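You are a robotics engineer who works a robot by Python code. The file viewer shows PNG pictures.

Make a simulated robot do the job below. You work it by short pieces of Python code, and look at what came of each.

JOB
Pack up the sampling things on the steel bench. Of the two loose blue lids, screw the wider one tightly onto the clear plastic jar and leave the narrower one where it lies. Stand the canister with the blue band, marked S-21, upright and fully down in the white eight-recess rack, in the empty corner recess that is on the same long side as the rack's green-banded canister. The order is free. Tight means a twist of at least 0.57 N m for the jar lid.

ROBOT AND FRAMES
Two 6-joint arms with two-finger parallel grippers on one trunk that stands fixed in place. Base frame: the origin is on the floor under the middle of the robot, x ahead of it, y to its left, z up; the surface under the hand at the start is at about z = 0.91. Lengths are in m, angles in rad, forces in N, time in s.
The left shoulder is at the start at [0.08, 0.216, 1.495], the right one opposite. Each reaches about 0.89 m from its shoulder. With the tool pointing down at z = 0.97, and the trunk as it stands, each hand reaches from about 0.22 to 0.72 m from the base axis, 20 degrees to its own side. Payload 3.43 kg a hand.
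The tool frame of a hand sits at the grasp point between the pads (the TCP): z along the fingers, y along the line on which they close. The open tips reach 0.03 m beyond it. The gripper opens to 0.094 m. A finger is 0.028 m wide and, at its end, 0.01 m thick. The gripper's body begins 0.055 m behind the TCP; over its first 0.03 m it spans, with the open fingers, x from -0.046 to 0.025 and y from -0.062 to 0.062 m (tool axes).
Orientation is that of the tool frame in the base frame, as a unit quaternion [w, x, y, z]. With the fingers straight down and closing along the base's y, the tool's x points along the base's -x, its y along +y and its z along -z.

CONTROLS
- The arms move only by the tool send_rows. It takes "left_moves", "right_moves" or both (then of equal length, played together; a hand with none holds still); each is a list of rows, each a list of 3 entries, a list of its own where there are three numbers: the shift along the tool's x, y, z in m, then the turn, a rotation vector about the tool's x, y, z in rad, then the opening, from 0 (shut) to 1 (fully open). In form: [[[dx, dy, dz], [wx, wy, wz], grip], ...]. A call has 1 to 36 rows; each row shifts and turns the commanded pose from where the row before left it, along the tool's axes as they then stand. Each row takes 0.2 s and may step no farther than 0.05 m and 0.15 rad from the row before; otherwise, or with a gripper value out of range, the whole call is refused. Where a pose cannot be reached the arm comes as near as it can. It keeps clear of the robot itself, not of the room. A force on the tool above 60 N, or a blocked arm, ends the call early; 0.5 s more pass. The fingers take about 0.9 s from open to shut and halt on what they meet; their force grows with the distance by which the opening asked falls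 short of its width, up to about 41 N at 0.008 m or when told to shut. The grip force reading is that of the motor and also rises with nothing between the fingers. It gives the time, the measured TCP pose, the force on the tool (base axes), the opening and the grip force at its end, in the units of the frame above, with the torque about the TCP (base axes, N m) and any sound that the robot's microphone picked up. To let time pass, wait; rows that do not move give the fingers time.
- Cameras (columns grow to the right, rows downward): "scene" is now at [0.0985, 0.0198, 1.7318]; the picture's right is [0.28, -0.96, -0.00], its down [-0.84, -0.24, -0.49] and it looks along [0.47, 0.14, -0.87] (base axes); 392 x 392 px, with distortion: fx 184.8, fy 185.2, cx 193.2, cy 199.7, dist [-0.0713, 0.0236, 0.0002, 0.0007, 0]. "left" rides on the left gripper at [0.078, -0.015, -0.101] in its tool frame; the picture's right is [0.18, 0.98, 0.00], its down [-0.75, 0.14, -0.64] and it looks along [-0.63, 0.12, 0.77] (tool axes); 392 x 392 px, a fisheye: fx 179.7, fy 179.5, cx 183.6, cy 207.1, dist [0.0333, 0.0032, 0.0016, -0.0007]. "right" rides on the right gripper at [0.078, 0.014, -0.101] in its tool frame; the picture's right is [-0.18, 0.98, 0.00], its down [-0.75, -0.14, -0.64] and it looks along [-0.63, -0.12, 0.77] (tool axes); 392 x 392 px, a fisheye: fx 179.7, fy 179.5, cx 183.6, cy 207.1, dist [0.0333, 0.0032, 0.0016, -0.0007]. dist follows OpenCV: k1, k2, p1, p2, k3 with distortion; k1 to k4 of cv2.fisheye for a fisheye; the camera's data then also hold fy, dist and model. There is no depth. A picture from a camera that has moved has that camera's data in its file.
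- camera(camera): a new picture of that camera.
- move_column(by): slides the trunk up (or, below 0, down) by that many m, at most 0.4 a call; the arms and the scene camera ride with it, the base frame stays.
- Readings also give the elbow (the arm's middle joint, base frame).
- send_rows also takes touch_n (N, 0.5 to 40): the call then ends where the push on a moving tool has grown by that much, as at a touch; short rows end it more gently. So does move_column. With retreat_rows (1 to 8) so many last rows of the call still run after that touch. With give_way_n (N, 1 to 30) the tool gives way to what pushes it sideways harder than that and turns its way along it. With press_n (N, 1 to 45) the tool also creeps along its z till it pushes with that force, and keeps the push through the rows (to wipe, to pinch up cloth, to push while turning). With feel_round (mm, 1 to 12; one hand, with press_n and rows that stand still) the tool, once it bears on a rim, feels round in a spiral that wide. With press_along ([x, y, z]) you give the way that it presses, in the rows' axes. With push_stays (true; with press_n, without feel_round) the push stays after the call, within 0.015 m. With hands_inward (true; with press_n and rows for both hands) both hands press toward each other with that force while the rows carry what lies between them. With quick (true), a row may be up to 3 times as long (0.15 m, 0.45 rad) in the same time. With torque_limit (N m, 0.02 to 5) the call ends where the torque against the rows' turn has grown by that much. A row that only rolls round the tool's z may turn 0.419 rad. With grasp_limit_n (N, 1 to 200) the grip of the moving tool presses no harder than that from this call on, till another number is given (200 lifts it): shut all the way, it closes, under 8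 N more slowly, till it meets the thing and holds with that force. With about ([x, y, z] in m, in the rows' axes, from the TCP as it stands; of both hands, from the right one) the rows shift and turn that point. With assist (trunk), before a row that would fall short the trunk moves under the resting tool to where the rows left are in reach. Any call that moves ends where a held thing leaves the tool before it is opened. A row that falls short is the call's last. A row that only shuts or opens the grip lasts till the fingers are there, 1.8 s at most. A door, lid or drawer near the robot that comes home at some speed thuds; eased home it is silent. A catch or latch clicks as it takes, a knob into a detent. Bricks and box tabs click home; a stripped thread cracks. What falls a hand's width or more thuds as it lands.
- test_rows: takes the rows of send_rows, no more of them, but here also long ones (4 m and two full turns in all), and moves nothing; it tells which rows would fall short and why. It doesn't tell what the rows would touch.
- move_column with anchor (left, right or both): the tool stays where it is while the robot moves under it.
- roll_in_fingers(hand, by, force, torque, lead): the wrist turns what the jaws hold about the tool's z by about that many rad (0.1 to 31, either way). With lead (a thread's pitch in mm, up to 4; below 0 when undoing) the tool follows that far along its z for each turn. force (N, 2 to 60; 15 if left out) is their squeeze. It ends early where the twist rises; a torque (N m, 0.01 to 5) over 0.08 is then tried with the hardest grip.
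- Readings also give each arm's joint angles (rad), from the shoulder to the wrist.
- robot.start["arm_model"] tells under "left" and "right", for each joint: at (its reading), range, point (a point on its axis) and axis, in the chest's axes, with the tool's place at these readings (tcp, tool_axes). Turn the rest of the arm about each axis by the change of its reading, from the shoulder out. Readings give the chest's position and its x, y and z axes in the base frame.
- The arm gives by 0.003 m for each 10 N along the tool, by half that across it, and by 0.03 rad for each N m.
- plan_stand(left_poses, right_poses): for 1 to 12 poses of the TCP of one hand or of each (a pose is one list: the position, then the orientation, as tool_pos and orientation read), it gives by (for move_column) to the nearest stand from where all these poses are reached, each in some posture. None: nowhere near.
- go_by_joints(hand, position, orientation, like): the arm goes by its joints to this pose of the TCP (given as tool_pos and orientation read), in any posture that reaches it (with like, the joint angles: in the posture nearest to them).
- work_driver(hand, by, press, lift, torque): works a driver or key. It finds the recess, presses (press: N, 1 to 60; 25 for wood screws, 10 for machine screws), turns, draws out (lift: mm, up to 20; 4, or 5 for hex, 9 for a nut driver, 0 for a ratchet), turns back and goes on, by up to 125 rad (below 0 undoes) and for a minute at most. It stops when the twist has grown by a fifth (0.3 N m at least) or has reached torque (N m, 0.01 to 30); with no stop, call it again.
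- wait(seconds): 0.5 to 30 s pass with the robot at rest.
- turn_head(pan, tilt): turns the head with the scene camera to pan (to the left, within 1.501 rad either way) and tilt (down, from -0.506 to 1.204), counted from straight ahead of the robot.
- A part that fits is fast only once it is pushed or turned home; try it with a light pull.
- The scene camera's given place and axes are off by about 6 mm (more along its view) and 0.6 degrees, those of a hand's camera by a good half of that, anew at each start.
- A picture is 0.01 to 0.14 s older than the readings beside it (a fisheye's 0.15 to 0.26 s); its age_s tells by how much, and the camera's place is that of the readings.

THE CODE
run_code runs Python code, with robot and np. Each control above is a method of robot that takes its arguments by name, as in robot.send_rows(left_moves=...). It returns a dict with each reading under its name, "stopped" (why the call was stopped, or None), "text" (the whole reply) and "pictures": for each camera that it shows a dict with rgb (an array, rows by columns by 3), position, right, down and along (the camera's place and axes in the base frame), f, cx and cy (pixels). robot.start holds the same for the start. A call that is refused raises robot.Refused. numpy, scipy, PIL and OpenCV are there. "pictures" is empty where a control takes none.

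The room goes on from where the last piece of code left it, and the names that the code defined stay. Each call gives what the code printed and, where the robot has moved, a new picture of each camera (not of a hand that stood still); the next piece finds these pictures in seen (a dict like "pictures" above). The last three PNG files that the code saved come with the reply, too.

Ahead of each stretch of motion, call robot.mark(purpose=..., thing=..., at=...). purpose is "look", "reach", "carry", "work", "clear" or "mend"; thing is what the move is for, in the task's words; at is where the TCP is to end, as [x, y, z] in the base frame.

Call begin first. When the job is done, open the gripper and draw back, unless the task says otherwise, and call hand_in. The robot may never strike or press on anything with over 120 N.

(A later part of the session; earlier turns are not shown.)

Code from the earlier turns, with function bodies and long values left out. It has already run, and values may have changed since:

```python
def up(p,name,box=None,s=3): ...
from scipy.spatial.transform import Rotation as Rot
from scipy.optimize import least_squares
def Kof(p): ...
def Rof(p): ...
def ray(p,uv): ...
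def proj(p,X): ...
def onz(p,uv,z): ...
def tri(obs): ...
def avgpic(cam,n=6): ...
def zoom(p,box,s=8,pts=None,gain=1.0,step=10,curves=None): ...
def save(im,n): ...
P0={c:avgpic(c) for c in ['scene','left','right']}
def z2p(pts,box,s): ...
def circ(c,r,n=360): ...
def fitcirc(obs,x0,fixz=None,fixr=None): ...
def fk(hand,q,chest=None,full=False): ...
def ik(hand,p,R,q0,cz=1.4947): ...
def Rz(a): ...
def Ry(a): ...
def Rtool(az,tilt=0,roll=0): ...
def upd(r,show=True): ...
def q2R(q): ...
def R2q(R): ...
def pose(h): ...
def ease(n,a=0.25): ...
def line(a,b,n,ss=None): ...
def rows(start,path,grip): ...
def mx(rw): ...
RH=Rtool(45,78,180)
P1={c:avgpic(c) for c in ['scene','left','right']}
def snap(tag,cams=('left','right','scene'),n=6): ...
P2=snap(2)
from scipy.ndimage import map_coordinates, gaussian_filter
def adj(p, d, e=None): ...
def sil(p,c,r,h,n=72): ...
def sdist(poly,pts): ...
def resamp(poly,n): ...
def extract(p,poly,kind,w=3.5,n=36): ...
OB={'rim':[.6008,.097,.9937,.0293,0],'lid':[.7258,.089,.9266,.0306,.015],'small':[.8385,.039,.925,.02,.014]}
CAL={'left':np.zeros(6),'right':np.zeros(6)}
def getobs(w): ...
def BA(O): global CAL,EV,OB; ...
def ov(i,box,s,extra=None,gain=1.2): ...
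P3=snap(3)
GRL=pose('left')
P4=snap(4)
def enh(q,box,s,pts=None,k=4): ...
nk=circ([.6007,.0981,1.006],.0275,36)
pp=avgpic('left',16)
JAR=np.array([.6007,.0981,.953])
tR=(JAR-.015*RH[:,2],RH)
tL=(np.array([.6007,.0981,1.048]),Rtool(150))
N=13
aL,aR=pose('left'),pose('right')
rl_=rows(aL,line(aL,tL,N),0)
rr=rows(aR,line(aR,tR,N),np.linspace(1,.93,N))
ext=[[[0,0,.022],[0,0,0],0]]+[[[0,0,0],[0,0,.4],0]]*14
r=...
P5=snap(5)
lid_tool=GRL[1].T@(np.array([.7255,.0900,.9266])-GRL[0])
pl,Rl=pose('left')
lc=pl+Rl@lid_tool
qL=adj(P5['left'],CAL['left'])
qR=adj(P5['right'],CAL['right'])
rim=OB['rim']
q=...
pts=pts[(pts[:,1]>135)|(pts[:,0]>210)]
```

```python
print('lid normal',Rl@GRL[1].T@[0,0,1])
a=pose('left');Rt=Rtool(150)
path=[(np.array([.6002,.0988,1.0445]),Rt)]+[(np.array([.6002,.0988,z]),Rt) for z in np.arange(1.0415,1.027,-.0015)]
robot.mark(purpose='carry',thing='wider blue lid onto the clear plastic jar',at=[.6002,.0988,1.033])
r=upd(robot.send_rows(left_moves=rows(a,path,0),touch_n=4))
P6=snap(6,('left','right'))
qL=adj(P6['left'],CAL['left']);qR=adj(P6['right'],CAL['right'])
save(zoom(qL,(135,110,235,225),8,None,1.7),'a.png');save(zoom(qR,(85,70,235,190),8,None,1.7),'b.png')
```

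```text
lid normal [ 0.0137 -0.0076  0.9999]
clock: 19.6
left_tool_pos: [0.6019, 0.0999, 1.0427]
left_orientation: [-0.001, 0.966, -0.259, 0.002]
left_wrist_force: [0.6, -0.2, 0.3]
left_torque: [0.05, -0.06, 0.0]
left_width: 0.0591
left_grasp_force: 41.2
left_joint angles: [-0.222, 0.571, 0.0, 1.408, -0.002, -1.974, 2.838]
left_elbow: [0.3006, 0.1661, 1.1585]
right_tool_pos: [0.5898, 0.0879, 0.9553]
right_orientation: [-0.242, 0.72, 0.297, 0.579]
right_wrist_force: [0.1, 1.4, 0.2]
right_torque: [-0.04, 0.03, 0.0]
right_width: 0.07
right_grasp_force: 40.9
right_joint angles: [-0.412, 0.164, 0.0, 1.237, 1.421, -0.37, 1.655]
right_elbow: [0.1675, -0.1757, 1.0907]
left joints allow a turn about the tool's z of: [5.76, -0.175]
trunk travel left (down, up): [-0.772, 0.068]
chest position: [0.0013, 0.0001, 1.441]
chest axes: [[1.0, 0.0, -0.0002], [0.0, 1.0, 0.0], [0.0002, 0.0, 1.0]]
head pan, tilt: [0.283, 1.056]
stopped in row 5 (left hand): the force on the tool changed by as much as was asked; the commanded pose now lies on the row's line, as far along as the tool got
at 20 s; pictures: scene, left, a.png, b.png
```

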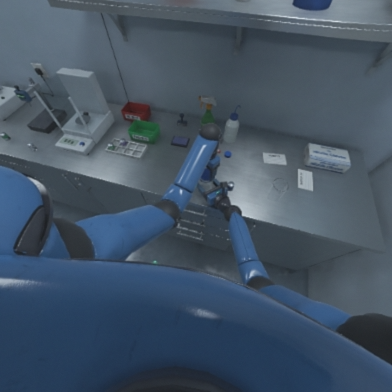

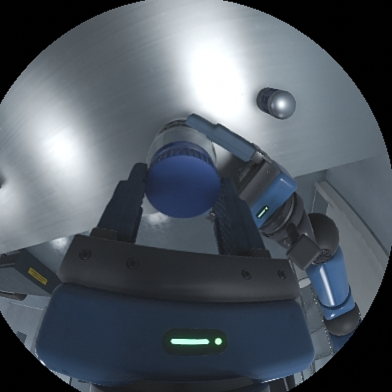

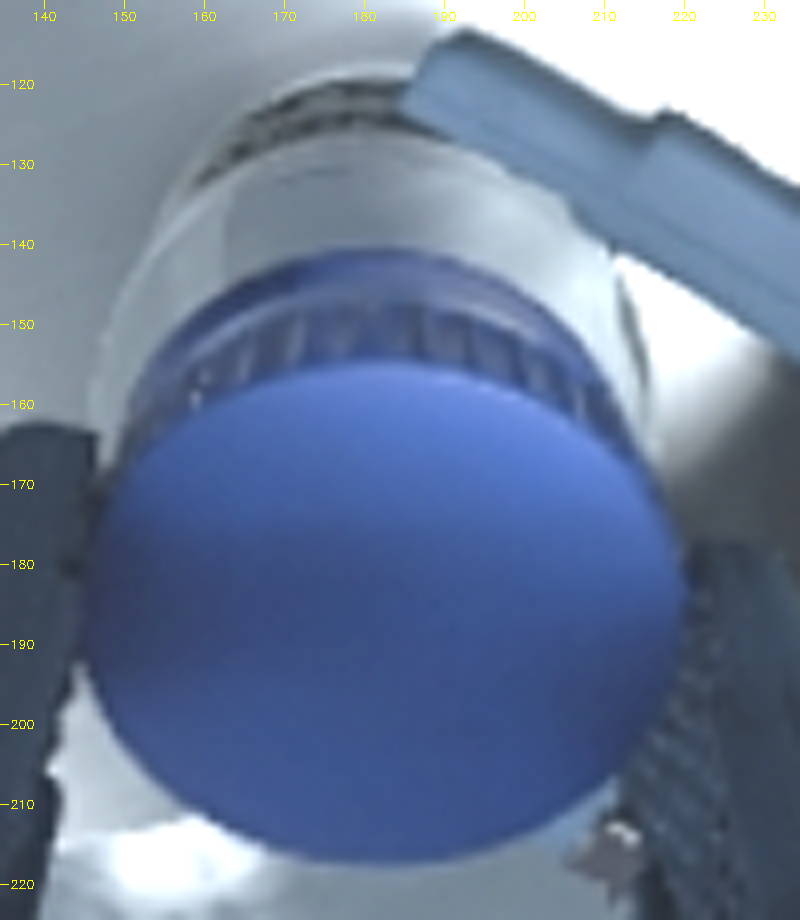

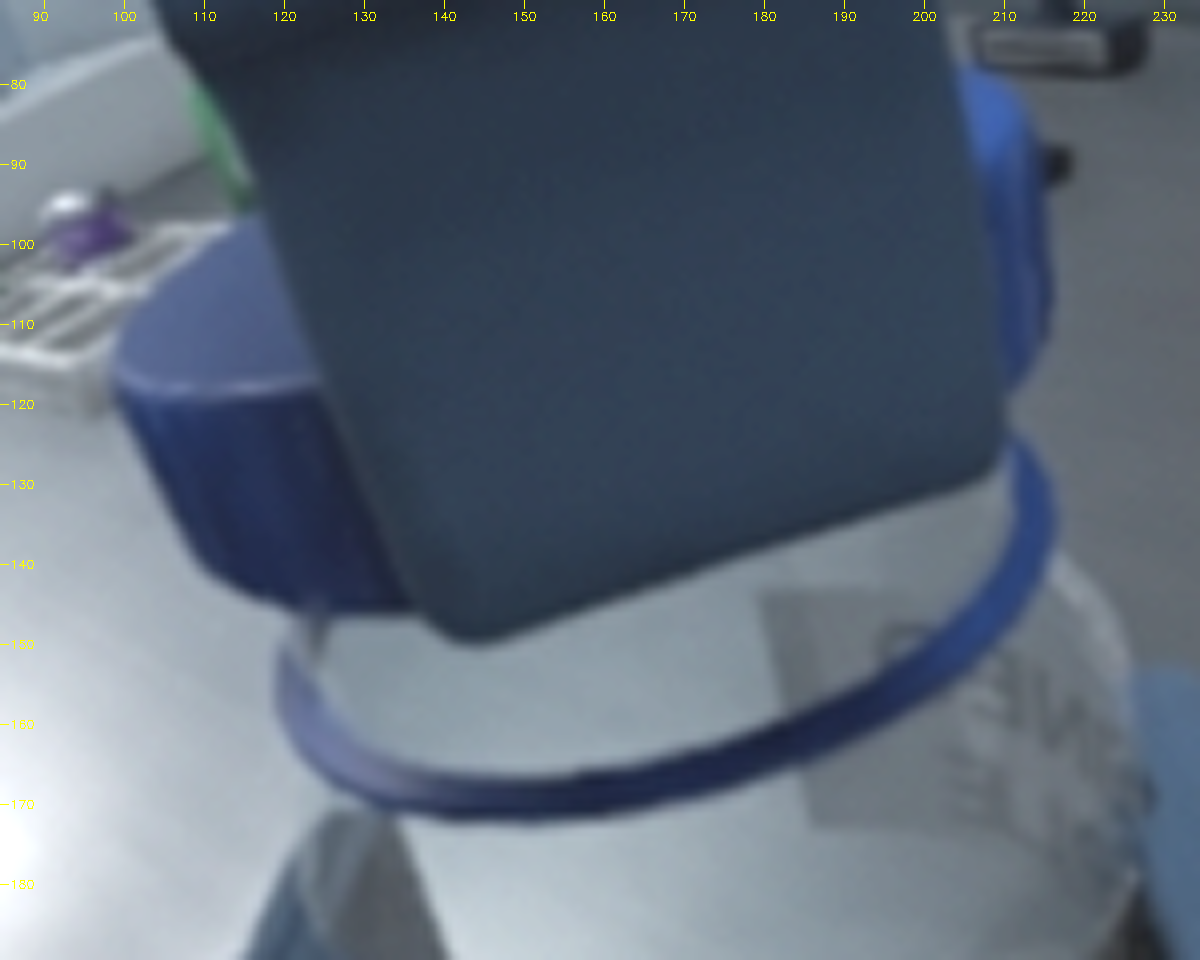

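```python
pl,Rl=pose('left');lc=pl+Rl@(lid_tool-[0,0,.0015]);print(lc,'normal',Rl@GRL[1].T@[0,0,1])
bx=(85,70)
lsil=z2p([(110,365),(150,465),(195,560),(270,603),(370,614),(1040,170),(1053,290),(1030,365),(160,275),(230,228),(1010,90)],bx,8)
ltop=z2p([(150,384),(200,388),(300,386)],bx,8)
rsil=z2p([(275,680),(300,755),(380,808),(520,823),(700,797),(880,720),(1010,620),(1057,520),(1040,460)],bx,8)
def f(x): return np.r_[sdist(sil(qR,x[:3],.0306,x[3]),lsil),sdist(sil(qR,x[:3],.0302,0),ltop)]
s=least_squares(f,np.r_[lc,.015],x_scale=.001);print('lid R',s.x,s.fun)
def f(x): return np.r_[sdist(sil(qR,[x[0],x[1],.9957],x[2],.0016),rsil)]
s2=least_squares(f,[.6,.098,.03],x_scale=.001);print('ring R',s2.x,s2.fun)
pr,Rr=pose('right');print('lateral of ring in right hand',Rr[:,1]@(np.r_[s2.x[:2],.953]-pr),'of TCP L',Rr[:,1]@(np.r_[pl[:2],.953]-pr))
bx=(135,110)
lt=z2p([(80,600),(130,470),(250,387),(380,361),(540,392),(650,480),(688,590),(620,760),(500,845),(380,868),(230,835),(130,750)],bx,8)
print('lid L',fitcirc([(qL,lt)],np.r_[lc,.0304],fixz=lc[2]))
rt=z2p([(128,410),(170,335),(260,272),(370,246),(480,268),(560,325),(612,405)],bx,8)
print('ring L',fitcirc([(qL,rt)],[.6,.098,.995,.03],fixz=.9945,fixr=s2.x[2]))
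```

```text
[0.6022 0.0998 1.0261] normal [ 0.0026 -0.0026  1.    ]
lid R [0.6    0.0975 1.0255 0.0143] [-0.558   0.5352  0.8341  0.0608  0.1127  0.6482  0.6125 -0.2094  0.0642 -0.4066 -1.3517 -0.7188 -0.7588  0.2201]
ring R [0.6003 0.0993 0.0307] [-0.4455  0.2107  0.3156  0.0032  0.1888 -0.452  -0.2669  0.4574 -0.1155]
lateral of ring in right hand -0.000613756917902763 of TCP L 9.380296557225397e-05
lid L (array([0.6009, 0.0984, 1.0261, 0.0299]), np.float64(0.5326933475998551))
ring L (array([0.5999, 0.1004, 0.995 , 0.03  ]), np.float64(0.49581936135178045))
at 20 s; pictures: none, as the robot has not moved
```

```python
r=robot.camera(camera='left');print(r['text'])
for P in (P0,P1,P2,P3,P4,P5,P6):
    for c in('left','right'):
        p=P[c];tp,tR_=p['tool'];print(c,tR_.T@(p['position']-tp),Rot.from_matrix(tR_.T@Rof(p)).as_rotvec(),end=' | ')
    print()
```

```text
taken
left [ 0.077  -0.0156 -0.1017] [-0.5808 -0.4797  1.3234] | right [ 0.0781  0.0151 -0.1027] [-0.5051 -0.6092  1.6762] | 
left [ 0.0772 -0.0121 -0.1001] [-0.5781 -0.4799  1.3268] | right [ 0.077   0.0148 -0.1012] [-0.504  -0.6098  1.6777] | 
left [ 0.077  -0.0135 -0.1029] [-0.5777 -0.4796  1.3262] | right [ 0.0787  0.0132 -0.102 ] [-0.5052 -0.6106  1.6747] | 
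left [ 0.0779 -0.0135 -0.1004] [-0.5791 -0.4817  1.3274] | right [ 0.0768  0.0139 -0.1015] [-0.5053 -0.612   1.6777] | 
left [ 0.079  -0.013  -0.1018] [-0.5812 -0.4824  1.3258] | right [ 0.0765  0.0134 -0.1009] [-0.5062 -0.6069  1.6767] | 
left [ 0.0779 -0.0152 -0.1006] [-0.5804 -0.4815  1.3248] | right [ 0.0776  0.0135 -0.1016] [-0.5047 -0.6094  1.6771] | 
left [ 0.0761 -0.013  -0.1016] [-0.5817 -0.4818  1.3252] | right [ 0.0776  0.0135 -0.1016] [-0.5049 -0.6098  1.6771] |
at 20 s; pictures: none, as the robot has not moved
```

```python
def rel(h,dl,grip):
    R=pose(h)[1]; g=np.broadcast_to(grip,(len(dl),))
    return [[(R.T@np.array(d,float)).tolist(),[0,0,0],float(gi)] for d,gi in zip(dl,g)]
robot.mark(purpose='carry',thing='wider blue lid onto the clear plastic jar',at=[.6007,.1003,1.033])
r=upd(robot.send_rows(left_moves=rel('left',[[-.0003,.0014,0]]+[[0,0,-.001]]*3+[[0,0,-.0015]]*7,0),touch_n=5))
P7=snap(7,('left','right'))
qL=adj(P7['left'],CAL['left']);qR=adj(P7['right'],CAL['right'])
save(zoom(qL,(135,110,235,225),8,None,1.7),'a.png');save(zoom(qR,(85,70,235,190),8,None,1.7),'b.png')
```

```text
clock: 22.2
left_tool_pos: [0.6013, 0.1007, 1.034]
left_orientation: [-0.001, 0.966, -0.259, 0.002]
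left_wrist_force: [0.2, -0.4, 0.9]
left_torque: [-0.01, -0.01, -0.01]
left_width: 0.0591
left_grasp_force: 40.9
left_joint angles: [-0.218, 0.562, 0.0, 1.395, 0.0, -1.953, 2.836]
left_elbow: [0.2976, 0.1643, 1.1536]
right_tool_pos: [0.5897, 0.0882, 0.9552]
right_orientation: [-0.241, 0.72, 0.296, 0.579]
right_wrist_force: [-0.5, 0.6, 0.9]
right_torque: [0.0, 0.02, 0.03]
right_width: 0.07
right_grasp_force: 40.9
right_joint angles: [-0.414, 0.164, 0.0, 1.236, 1.424, -0.37, 1.651]
right_elbow: [0.1659, -0.1767, 1.09]
left joints allow a turn about the tool's z of: [5.76, -0.175]
trunk travel left (down, up): [-0.772, 0.068]
chest position: [0.001, 0.0001, 1.441]
chest axes: [[1.0, 0.0, 0.0], [0.0, 1.0, 0.0], [0.0, 0.0, 1.0]]
head pan, tilt: [0.283, 1.056]
stopped in row 11 (left hand): the force on the tool changed by as much as was asked; the commanded pose now lies on the row's line, as far along as the tool got
at 22 s; pictures: scene, left, a.png, b.png
```

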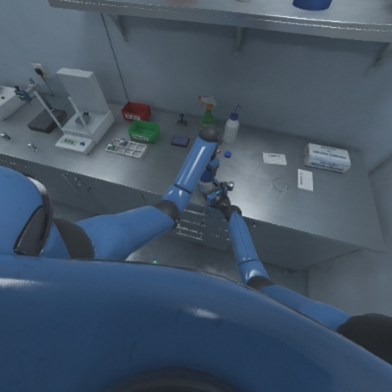

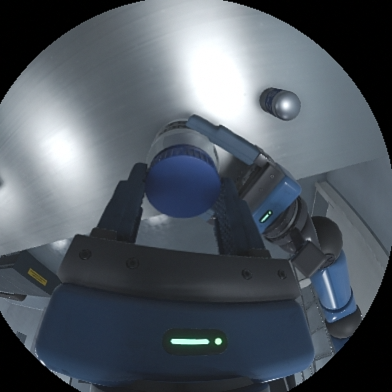

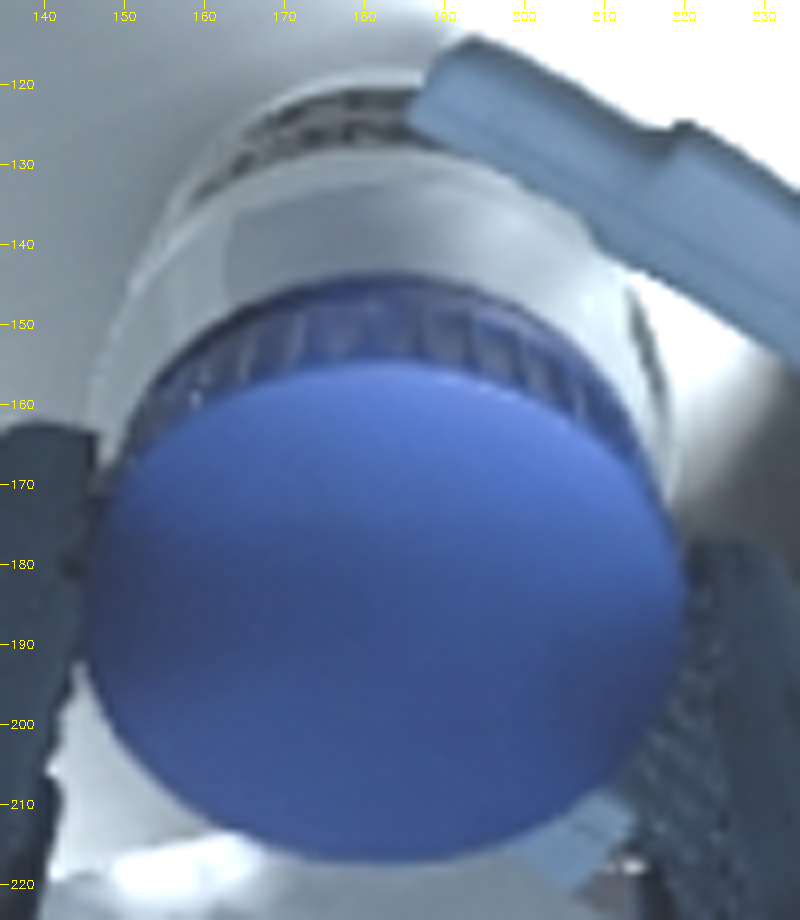

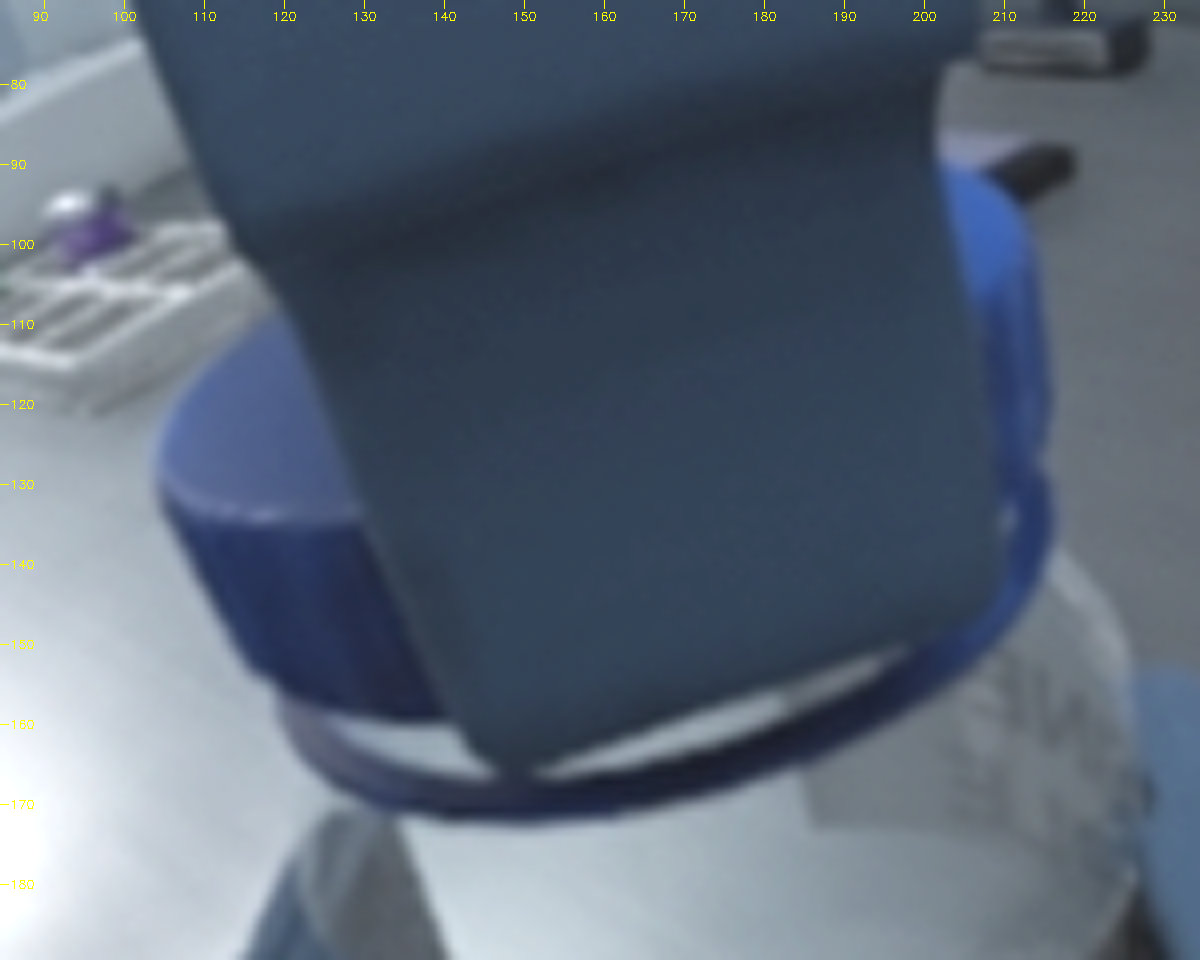

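```python
robot.mark(purpose='work',thing='screw the wider blue lid onto the clear plastic jar',at=[.601,.1,1.03])
steps=[.08,.16]+[.25]*12+[.2,.16]+[.12]*17
print(sum(steps),len(steps))
r=upd(robot.send_rows(left_moves=[[[0,0,0],[0,0,s],0] for s in steps],press_n=6,torque_limit=0.35))
def lookjar():
    P=snap(7,('left','right'))
    save(zoom(P['left'],(115,90,255,235),6,None,1.7),'a.png');save(zoom(P['right'],(85,70,245,240),7,None,1.7),'b.png');return P
P8=lookjar()
```

```text
5.64 33
clock: 27.5
left_tool_pos: [0.6017, 0.1001, 1.0291]
left_orientation: [0.001, 0.779, 0.628, 0.001]
left_wrist_force: [-0.4, 0.7, 0.1]
left_torque: [0.06, 0.05, -0.51]
left_width: 0.0591
left_grasp_force: 41.3
left_joint angles: [-0.218, 0.564, 0.0, 1.384, 0.0, -1.946, -1.566]
left_elbow: [0.2994, 0.1698, 1.1542]
right_tool_pos: [0.5898, 0.0885, 0.9545]
right_orientation: [-0.245, 0.719, 0.3, 0.577]
right_wrist_force: [-0.3, -0.1, 0.8]
right_torque: [0.03, 0.04, 0.5]
right_width: 0.07
right_grasp_force: 40.9
right_joint angles: [-0.412, 0.166, 0.0, 1.236, 1.417, -0.379, 1.655]
right_elbow: [0.1659, -0.1767, 1.09]
left joints allow a turn about the tool's z of: [1.396, -4.538]
trunk travel left (down, up): [-0.772, 0.068]
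chest position: [0.0014, 0.0002, 1.441]
chest axes: [[1.0, 0.0001, -0.0003], [-0.0001, 1.0, -0.0001], [0.0003, 0.0001, 1.0]]
head pan, tilt: [0.283, 1.056]
stopped in row 24 (left hand): the torque grew by the amount asked; the commanded pose is now the measured one
at 27 s; pictures: scene, left, a.png, b.png
```

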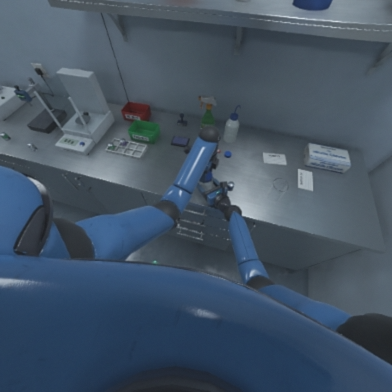

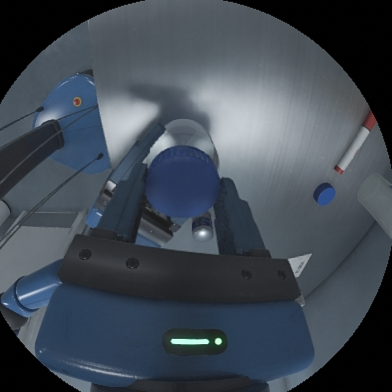

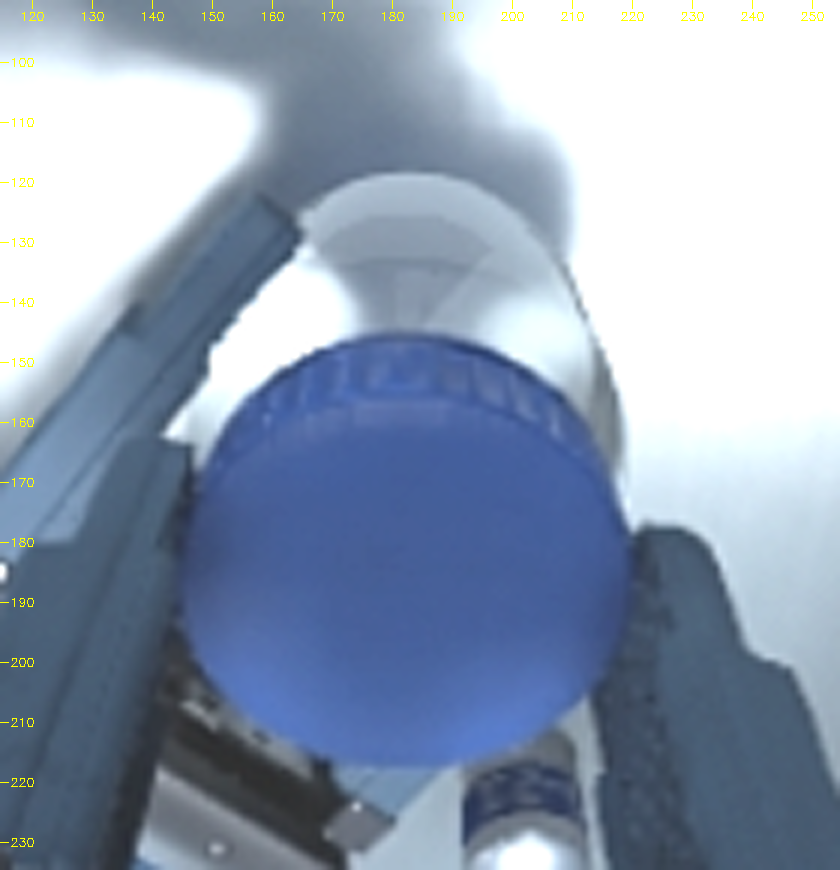

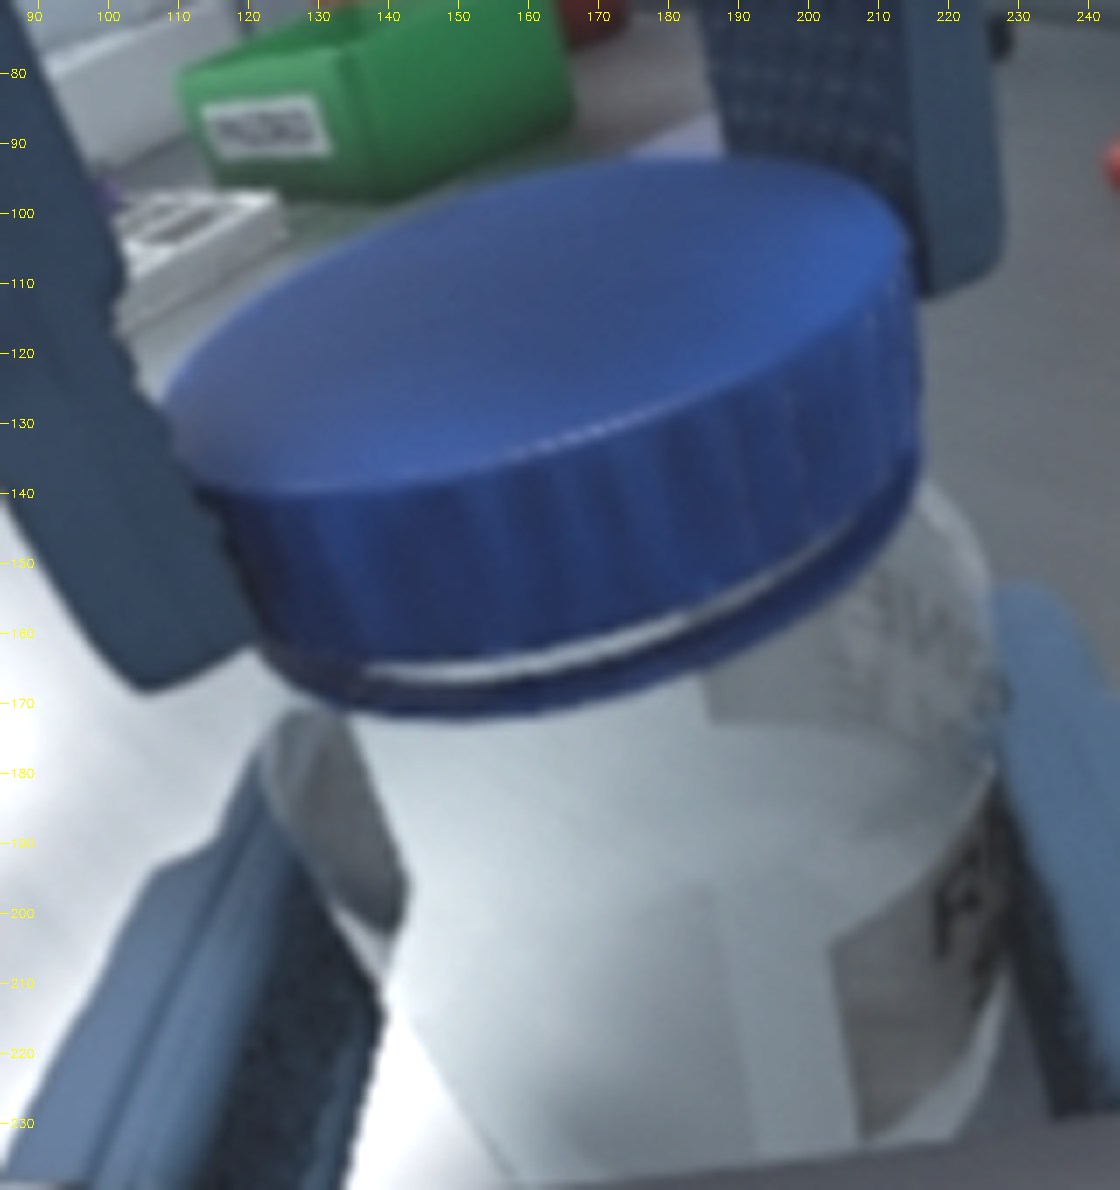

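```python
print('right hand turned',Rot.from_matrix(pose('right')[1]@P7['right']['tool'][1].T).as_rotvec())
def brief(r): 
    print('stopped',r['stopped'])
    for h in('left','right'): print(h,r[h+'_tool_pos'],'F',r.get(h+'_mean force',r[h+'_wrist_force']),'T',r[h+'_torque'],'w',r[h+'_width'],r[h+'_grasp_force'],r[h+'_joint angles'])
    print([l for l in r['text'].split('\n') if 'sound' in l or 'heard' in l or 'short' in l or 'micro' in l])
robot.mark(purpose='work',thing='tighten the wider blue lid on the clear plastic jar',at=[.601,.1,1.029])
r=upd(robot.send_rows(left_moves=[[[0,0,0],[0,0,.025],0]]*4,torque_limit=1.5))
```

```text
right hand turned [0.0004 0.0022 0.012 ]
clock: 28.5
left_tool_pos: [0.6021, 0.0998, 1.0292]
left_orientation: [0.003, 0.796, 0.606, 0.001]
left_wrist_force: [0.5, -1.2, 0.7]
left_torque: [0.05, 0.02, 0.59]
left_width: 0.0591
left_grasp_force: 40.6
left_joint angles: [-0.216, 0.564, 0.0, 1.382, 0.002, -1.943, -1.623]
left_elbow: [0.2994, 0.1698, 1.1542]
right_tool_pos: [0.5899, 0.0885, 0.9545]
right_orientation: [-0.233, 0.724, 0.288, 0.582]
right_wrist_force: [-0.6, 0.6, 3.2]
right_torque: [0.0, 0.02, -0.57]
right_width: 0.07
right_grasp_force: 40.7
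right_joint angles: [-0.428, 0.161, 0.0, 1.241, 1.405, -0.33, 1.676]
right_elbow: [0.1661, -0.1758, 1.089]
left joints allow a turn about the tool's z of: [1.222, -4.538]
trunk travel left (down, up): [-0.772, 0.068]
chest position: [0.0009, -0.0, 1.4411]
chest axes: [[1.0, 0.0, 0.0001], [0.0, 1.0, 0.0001], [-0.0001, -0.0001, 1.0]]
head pan, tilt: [0.283, 1.056]
at 29 s; pictures: scene, left
```

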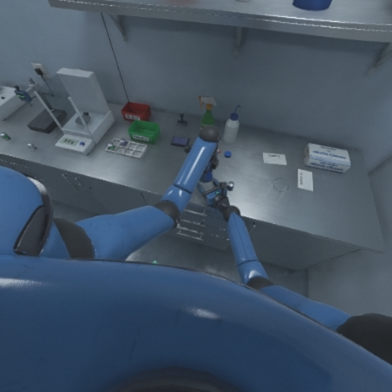

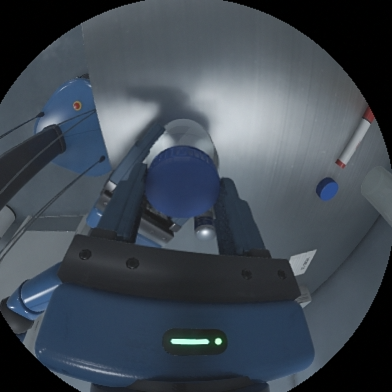

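```python
r=upd(robot.send_rows(left_moves=[[[0,0,0],[0,0,.0125],0]]*2),False);brief(r);print(r['left_orientation'],r['right_orientation'])
P9=lookjar()
```

```text
stopped None
left [0.6021, 0.0997, 1.0292] F [0.1, -0.5, 0.2] T [0.0, 0.02, 0.62] w 0.0591 41.1 [-0.218, 0.564, 0.0, 1.382, 0.002, -1.943, -1.646]
right [0.5899, 0.0885, 0.9545] F [-1.5, 1.5, 2.6] T [0.0, 0.01, -0.61] w 0.07 40.9 [-0.428, 0.161, 0.0, 1.241, 1.407, -0.328, 1.674]
[]
[0.003, 0.803, 0.596, 0.001] [-0.233, 0.723, 0.287, 0.583]
at 29 s; pictures: scene, a.png, b.png
```

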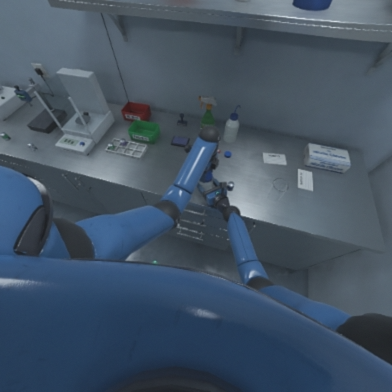

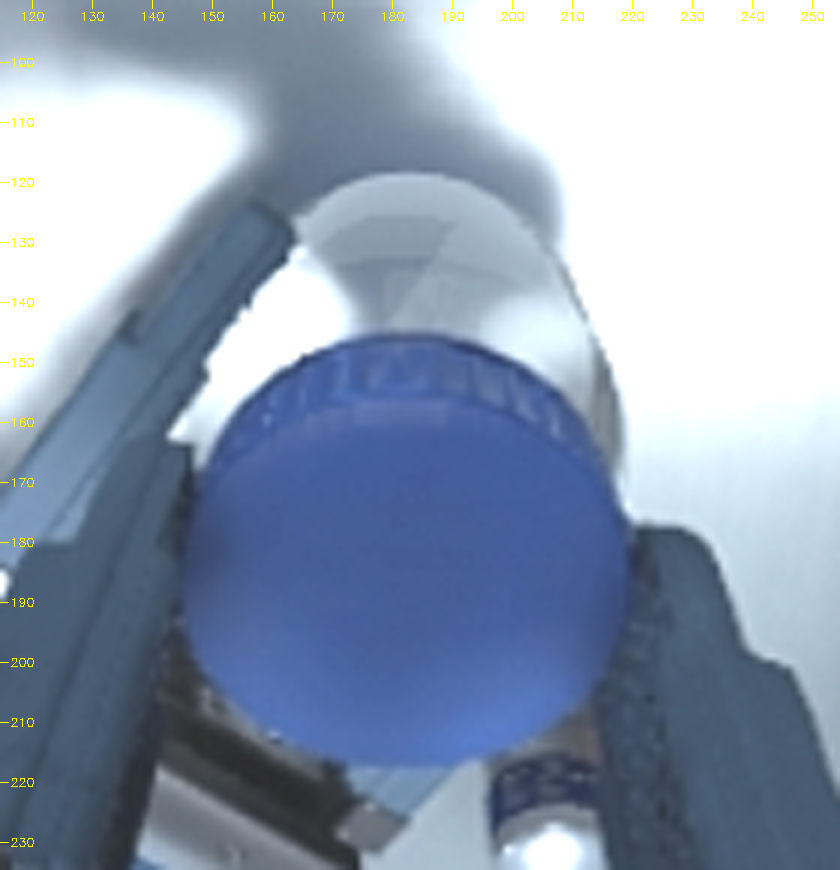

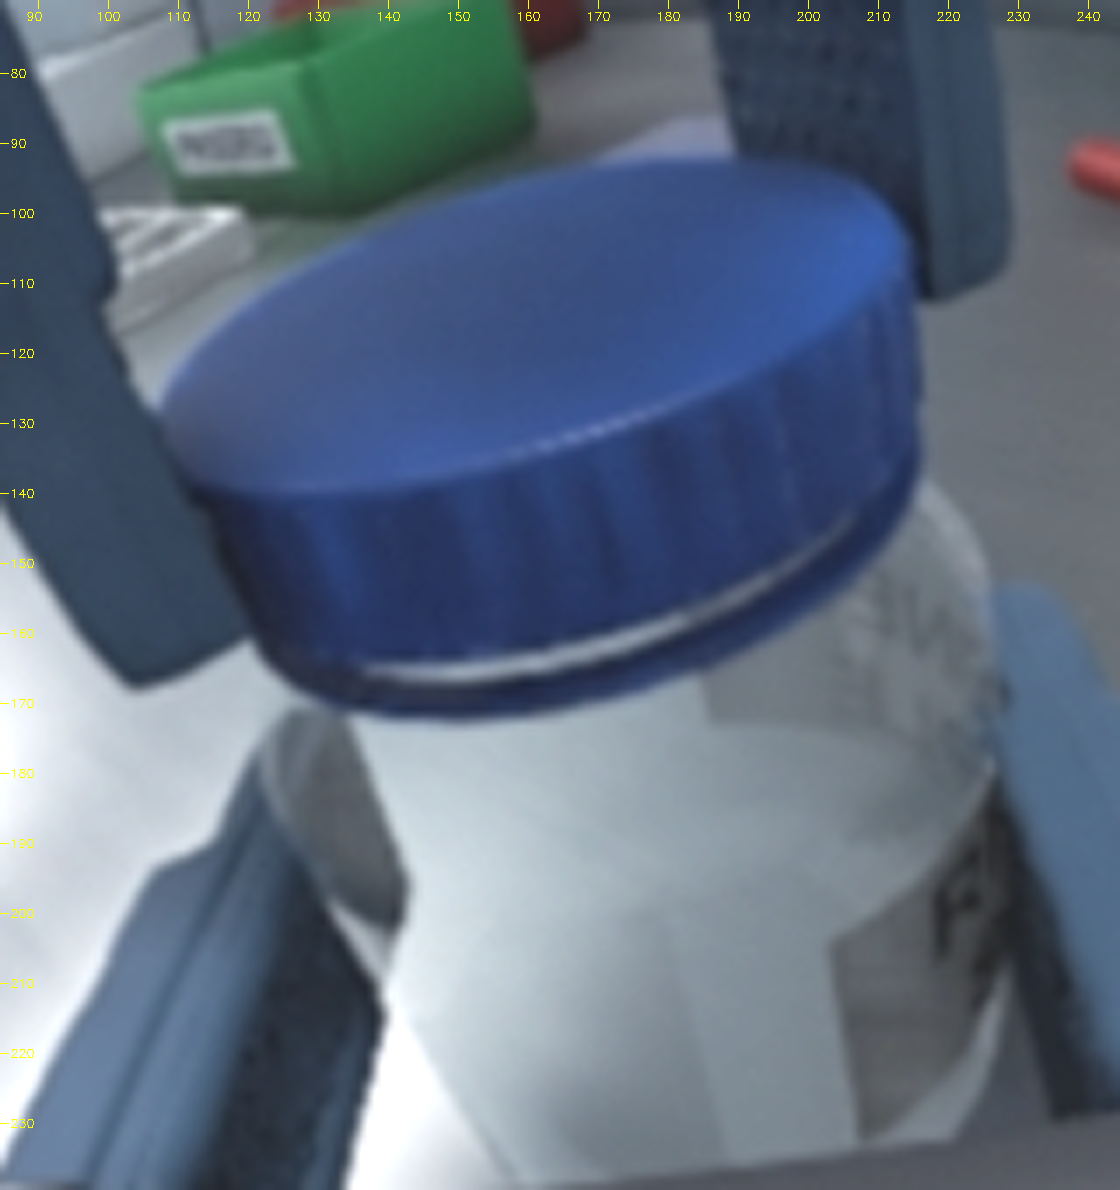

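```python
r=upd(robot.send_rows(left_moves=[[[0,0,0],[0,0,.0225],0]]*4),False);brief(r);print(r['left_orientation'],r['right_orientation'])
P10=lookjar()
save(zoom(P8['left'],(180,200,225,250),18,None,1.6)[::-1,::-1],'c.png')
```

```text
stopped None
left [0.6017, 0.0998, 1.0292] F [0.0, -1.3, 0.5] T [-0.03, 0.06, 0.83] w 0.0591 41.0 [-0.218, 0.562, 0.0, 1.388, 0.002, -1.943, -1.726]
right [0.5897, 0.0885, 0.9546] F [-0.3, 0.8, 2.4] T [-0.02, 0.0, -0.82] w 0.07 40.8 [-0.429, 0.159, 0.0, 1.243, 1.408, -0.319, 1.672]
[]
[0.003, 0.826, 0.564, 0.001] [-0.231, 0.723, 0.285, 0.585]
at 30 s; pictures: scene, left, a.png, b.png, c.png
```

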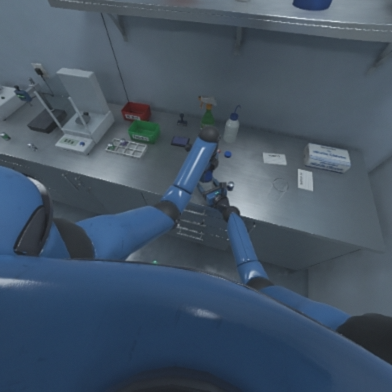

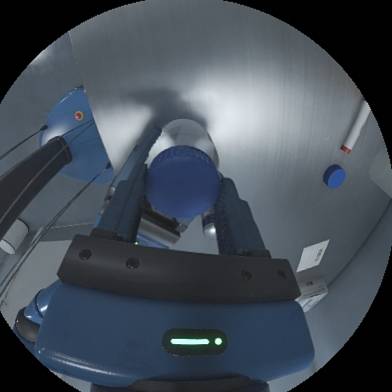

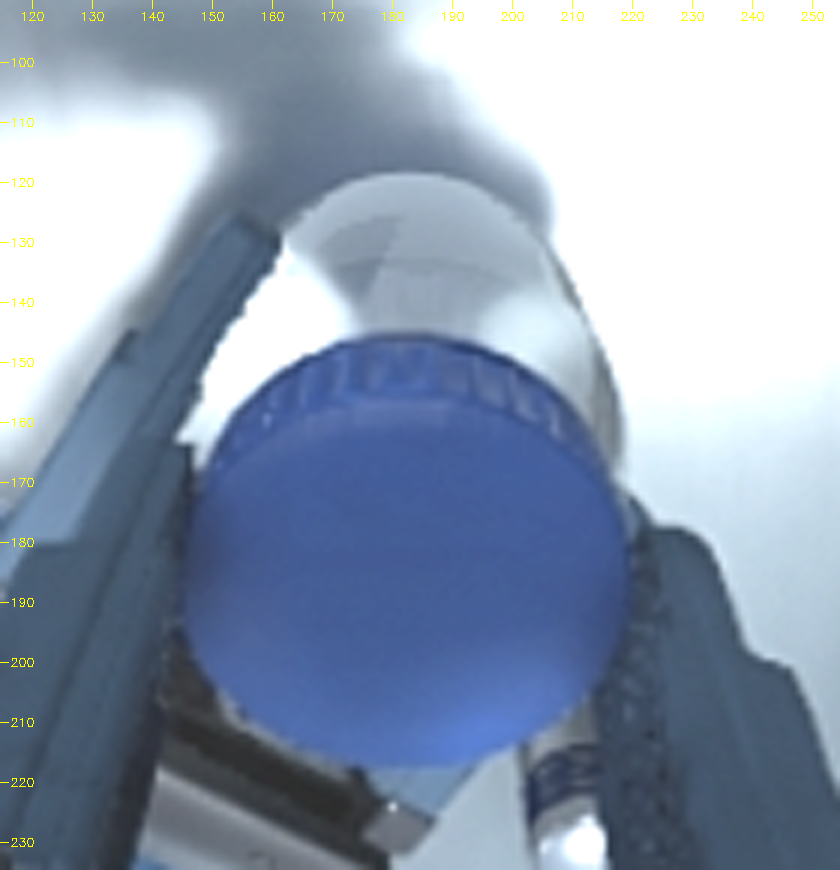

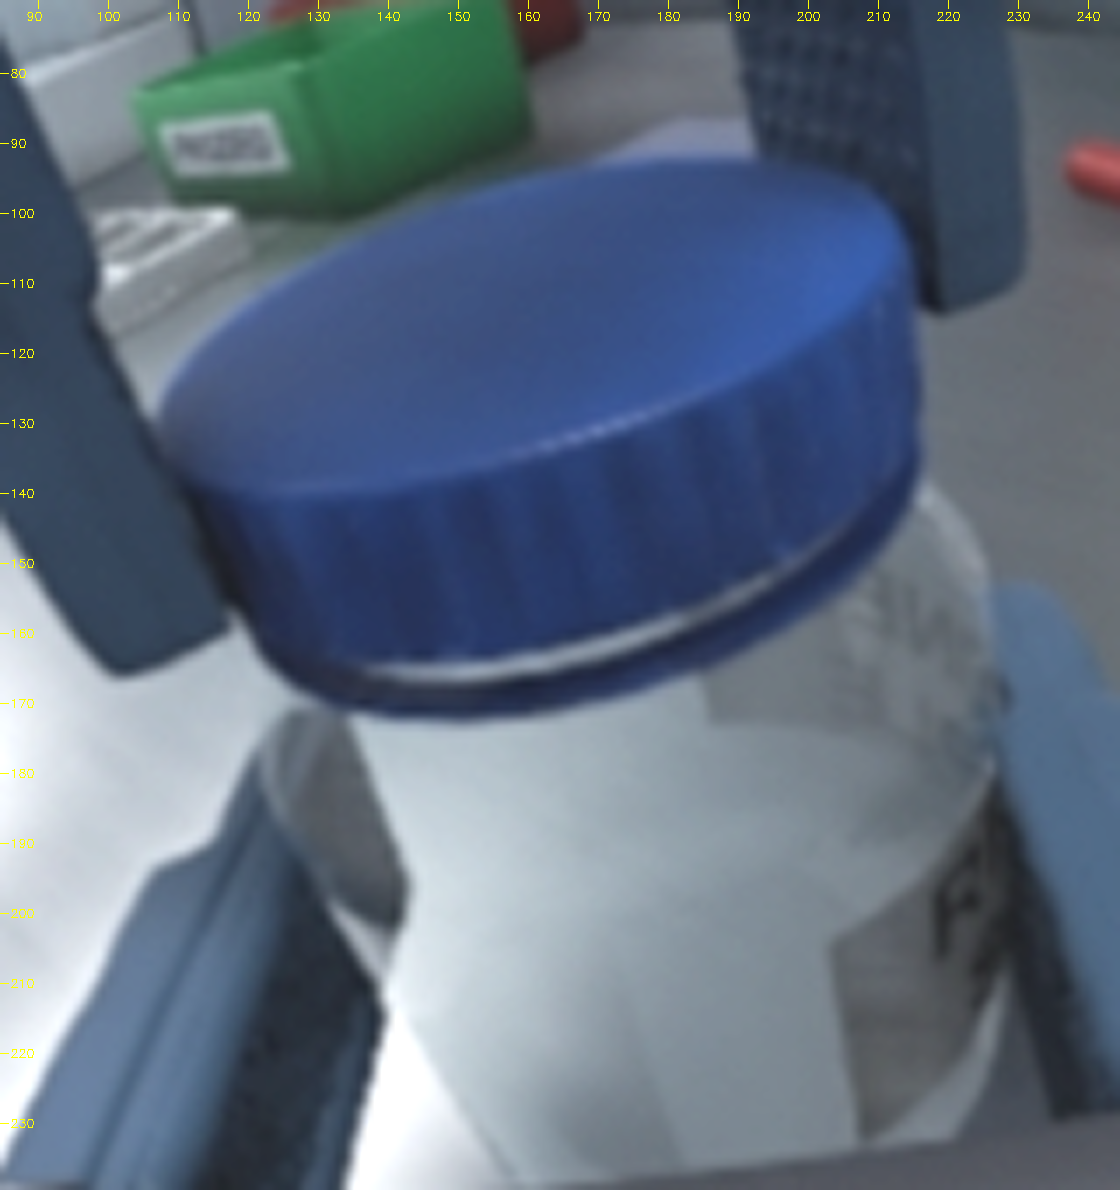

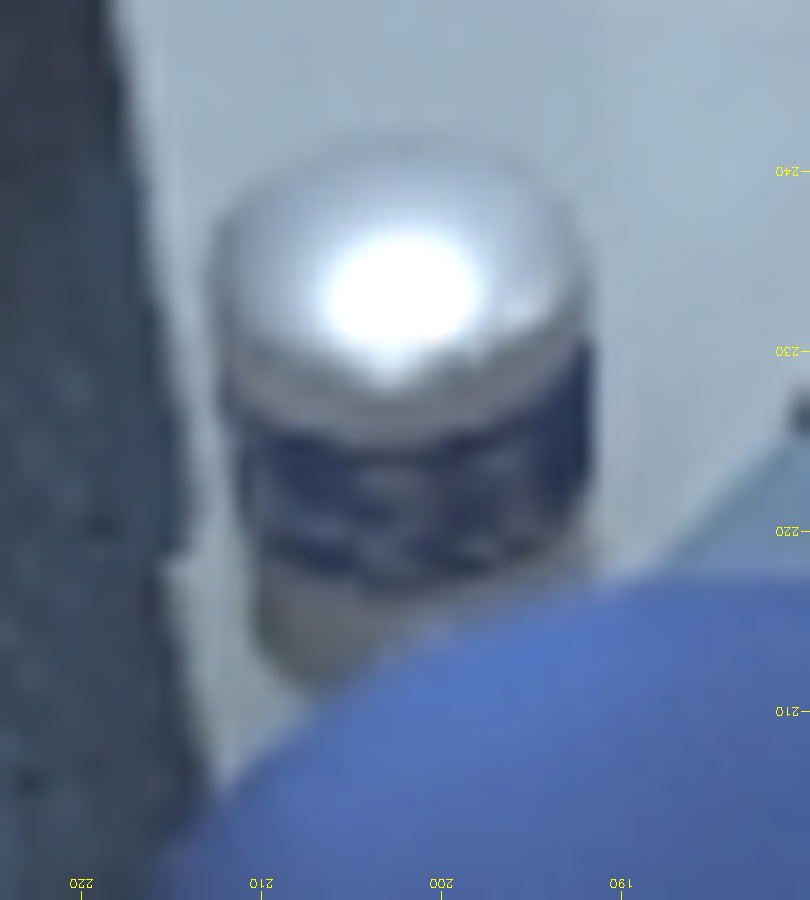

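```python
CAN=np.array([.627,-.0205])
def canpts(c,r=.017,zs=(.9135,.955),top=.968):
    return np.concatenate([circ([c[0],c[1],z],r,25) for z in zs]+[np.array([[c[0],c[1],top]])])
def tiles(ps,X,ctr,half,size=400,gain=1.3,cols=3):
    T=[]
    for p,hf in zip(ps,half):
        q=adj(p,CAL.get(p['cam'],np.zeros(6)));u=proj(q,np.array(ctr)).round().astype(int);u=np.clip(u,hf,392-hf)
        s=size//(2*hf);im=zoom(q,(u[0]-hf,u[1]-hf,u[0]+hf,u[1]+hf),s,None if X is None else proj(q,X),gain)
        o=np.zeros((size,size,3),np.uint8);o[:im.shape[0],:im.shape[1]]=im;T.append(o)
    return np.vstack([np.hstack(T[i:i+cols]) for i in range(0,len(T),cols)])
save(tiles([P0['left'],P1['left'],P2['left'],P4['left'],P5['left'],P8['left'],P0['right'],P2['right'],P5['right']],canpts(CAN),[*CAN,.945],[20,20,40,25,25,25,20,33,40]),'a.png')
def rackpts(x0,y0,w,l,z,yaw=0):
    G=np.array([[i*w/2,j*l/4,0] for i in range(3) for j in range(5)]+[[0,0,.9135-z],[w,0,.9135-z],[0,l,.9135-z]])
    return G@Rz(yaw).T+[x0,y0,z]
save(tiles([P0['left'],P1['right'],P2['right'],P2['scene']],rackpts(.685,.496,.097,.215,.929),[.733,.6,.93],[42,27,27,21],600,1.3,2),'b.png')
```

```text
at 30 s; pictures: a.png, b.png
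```

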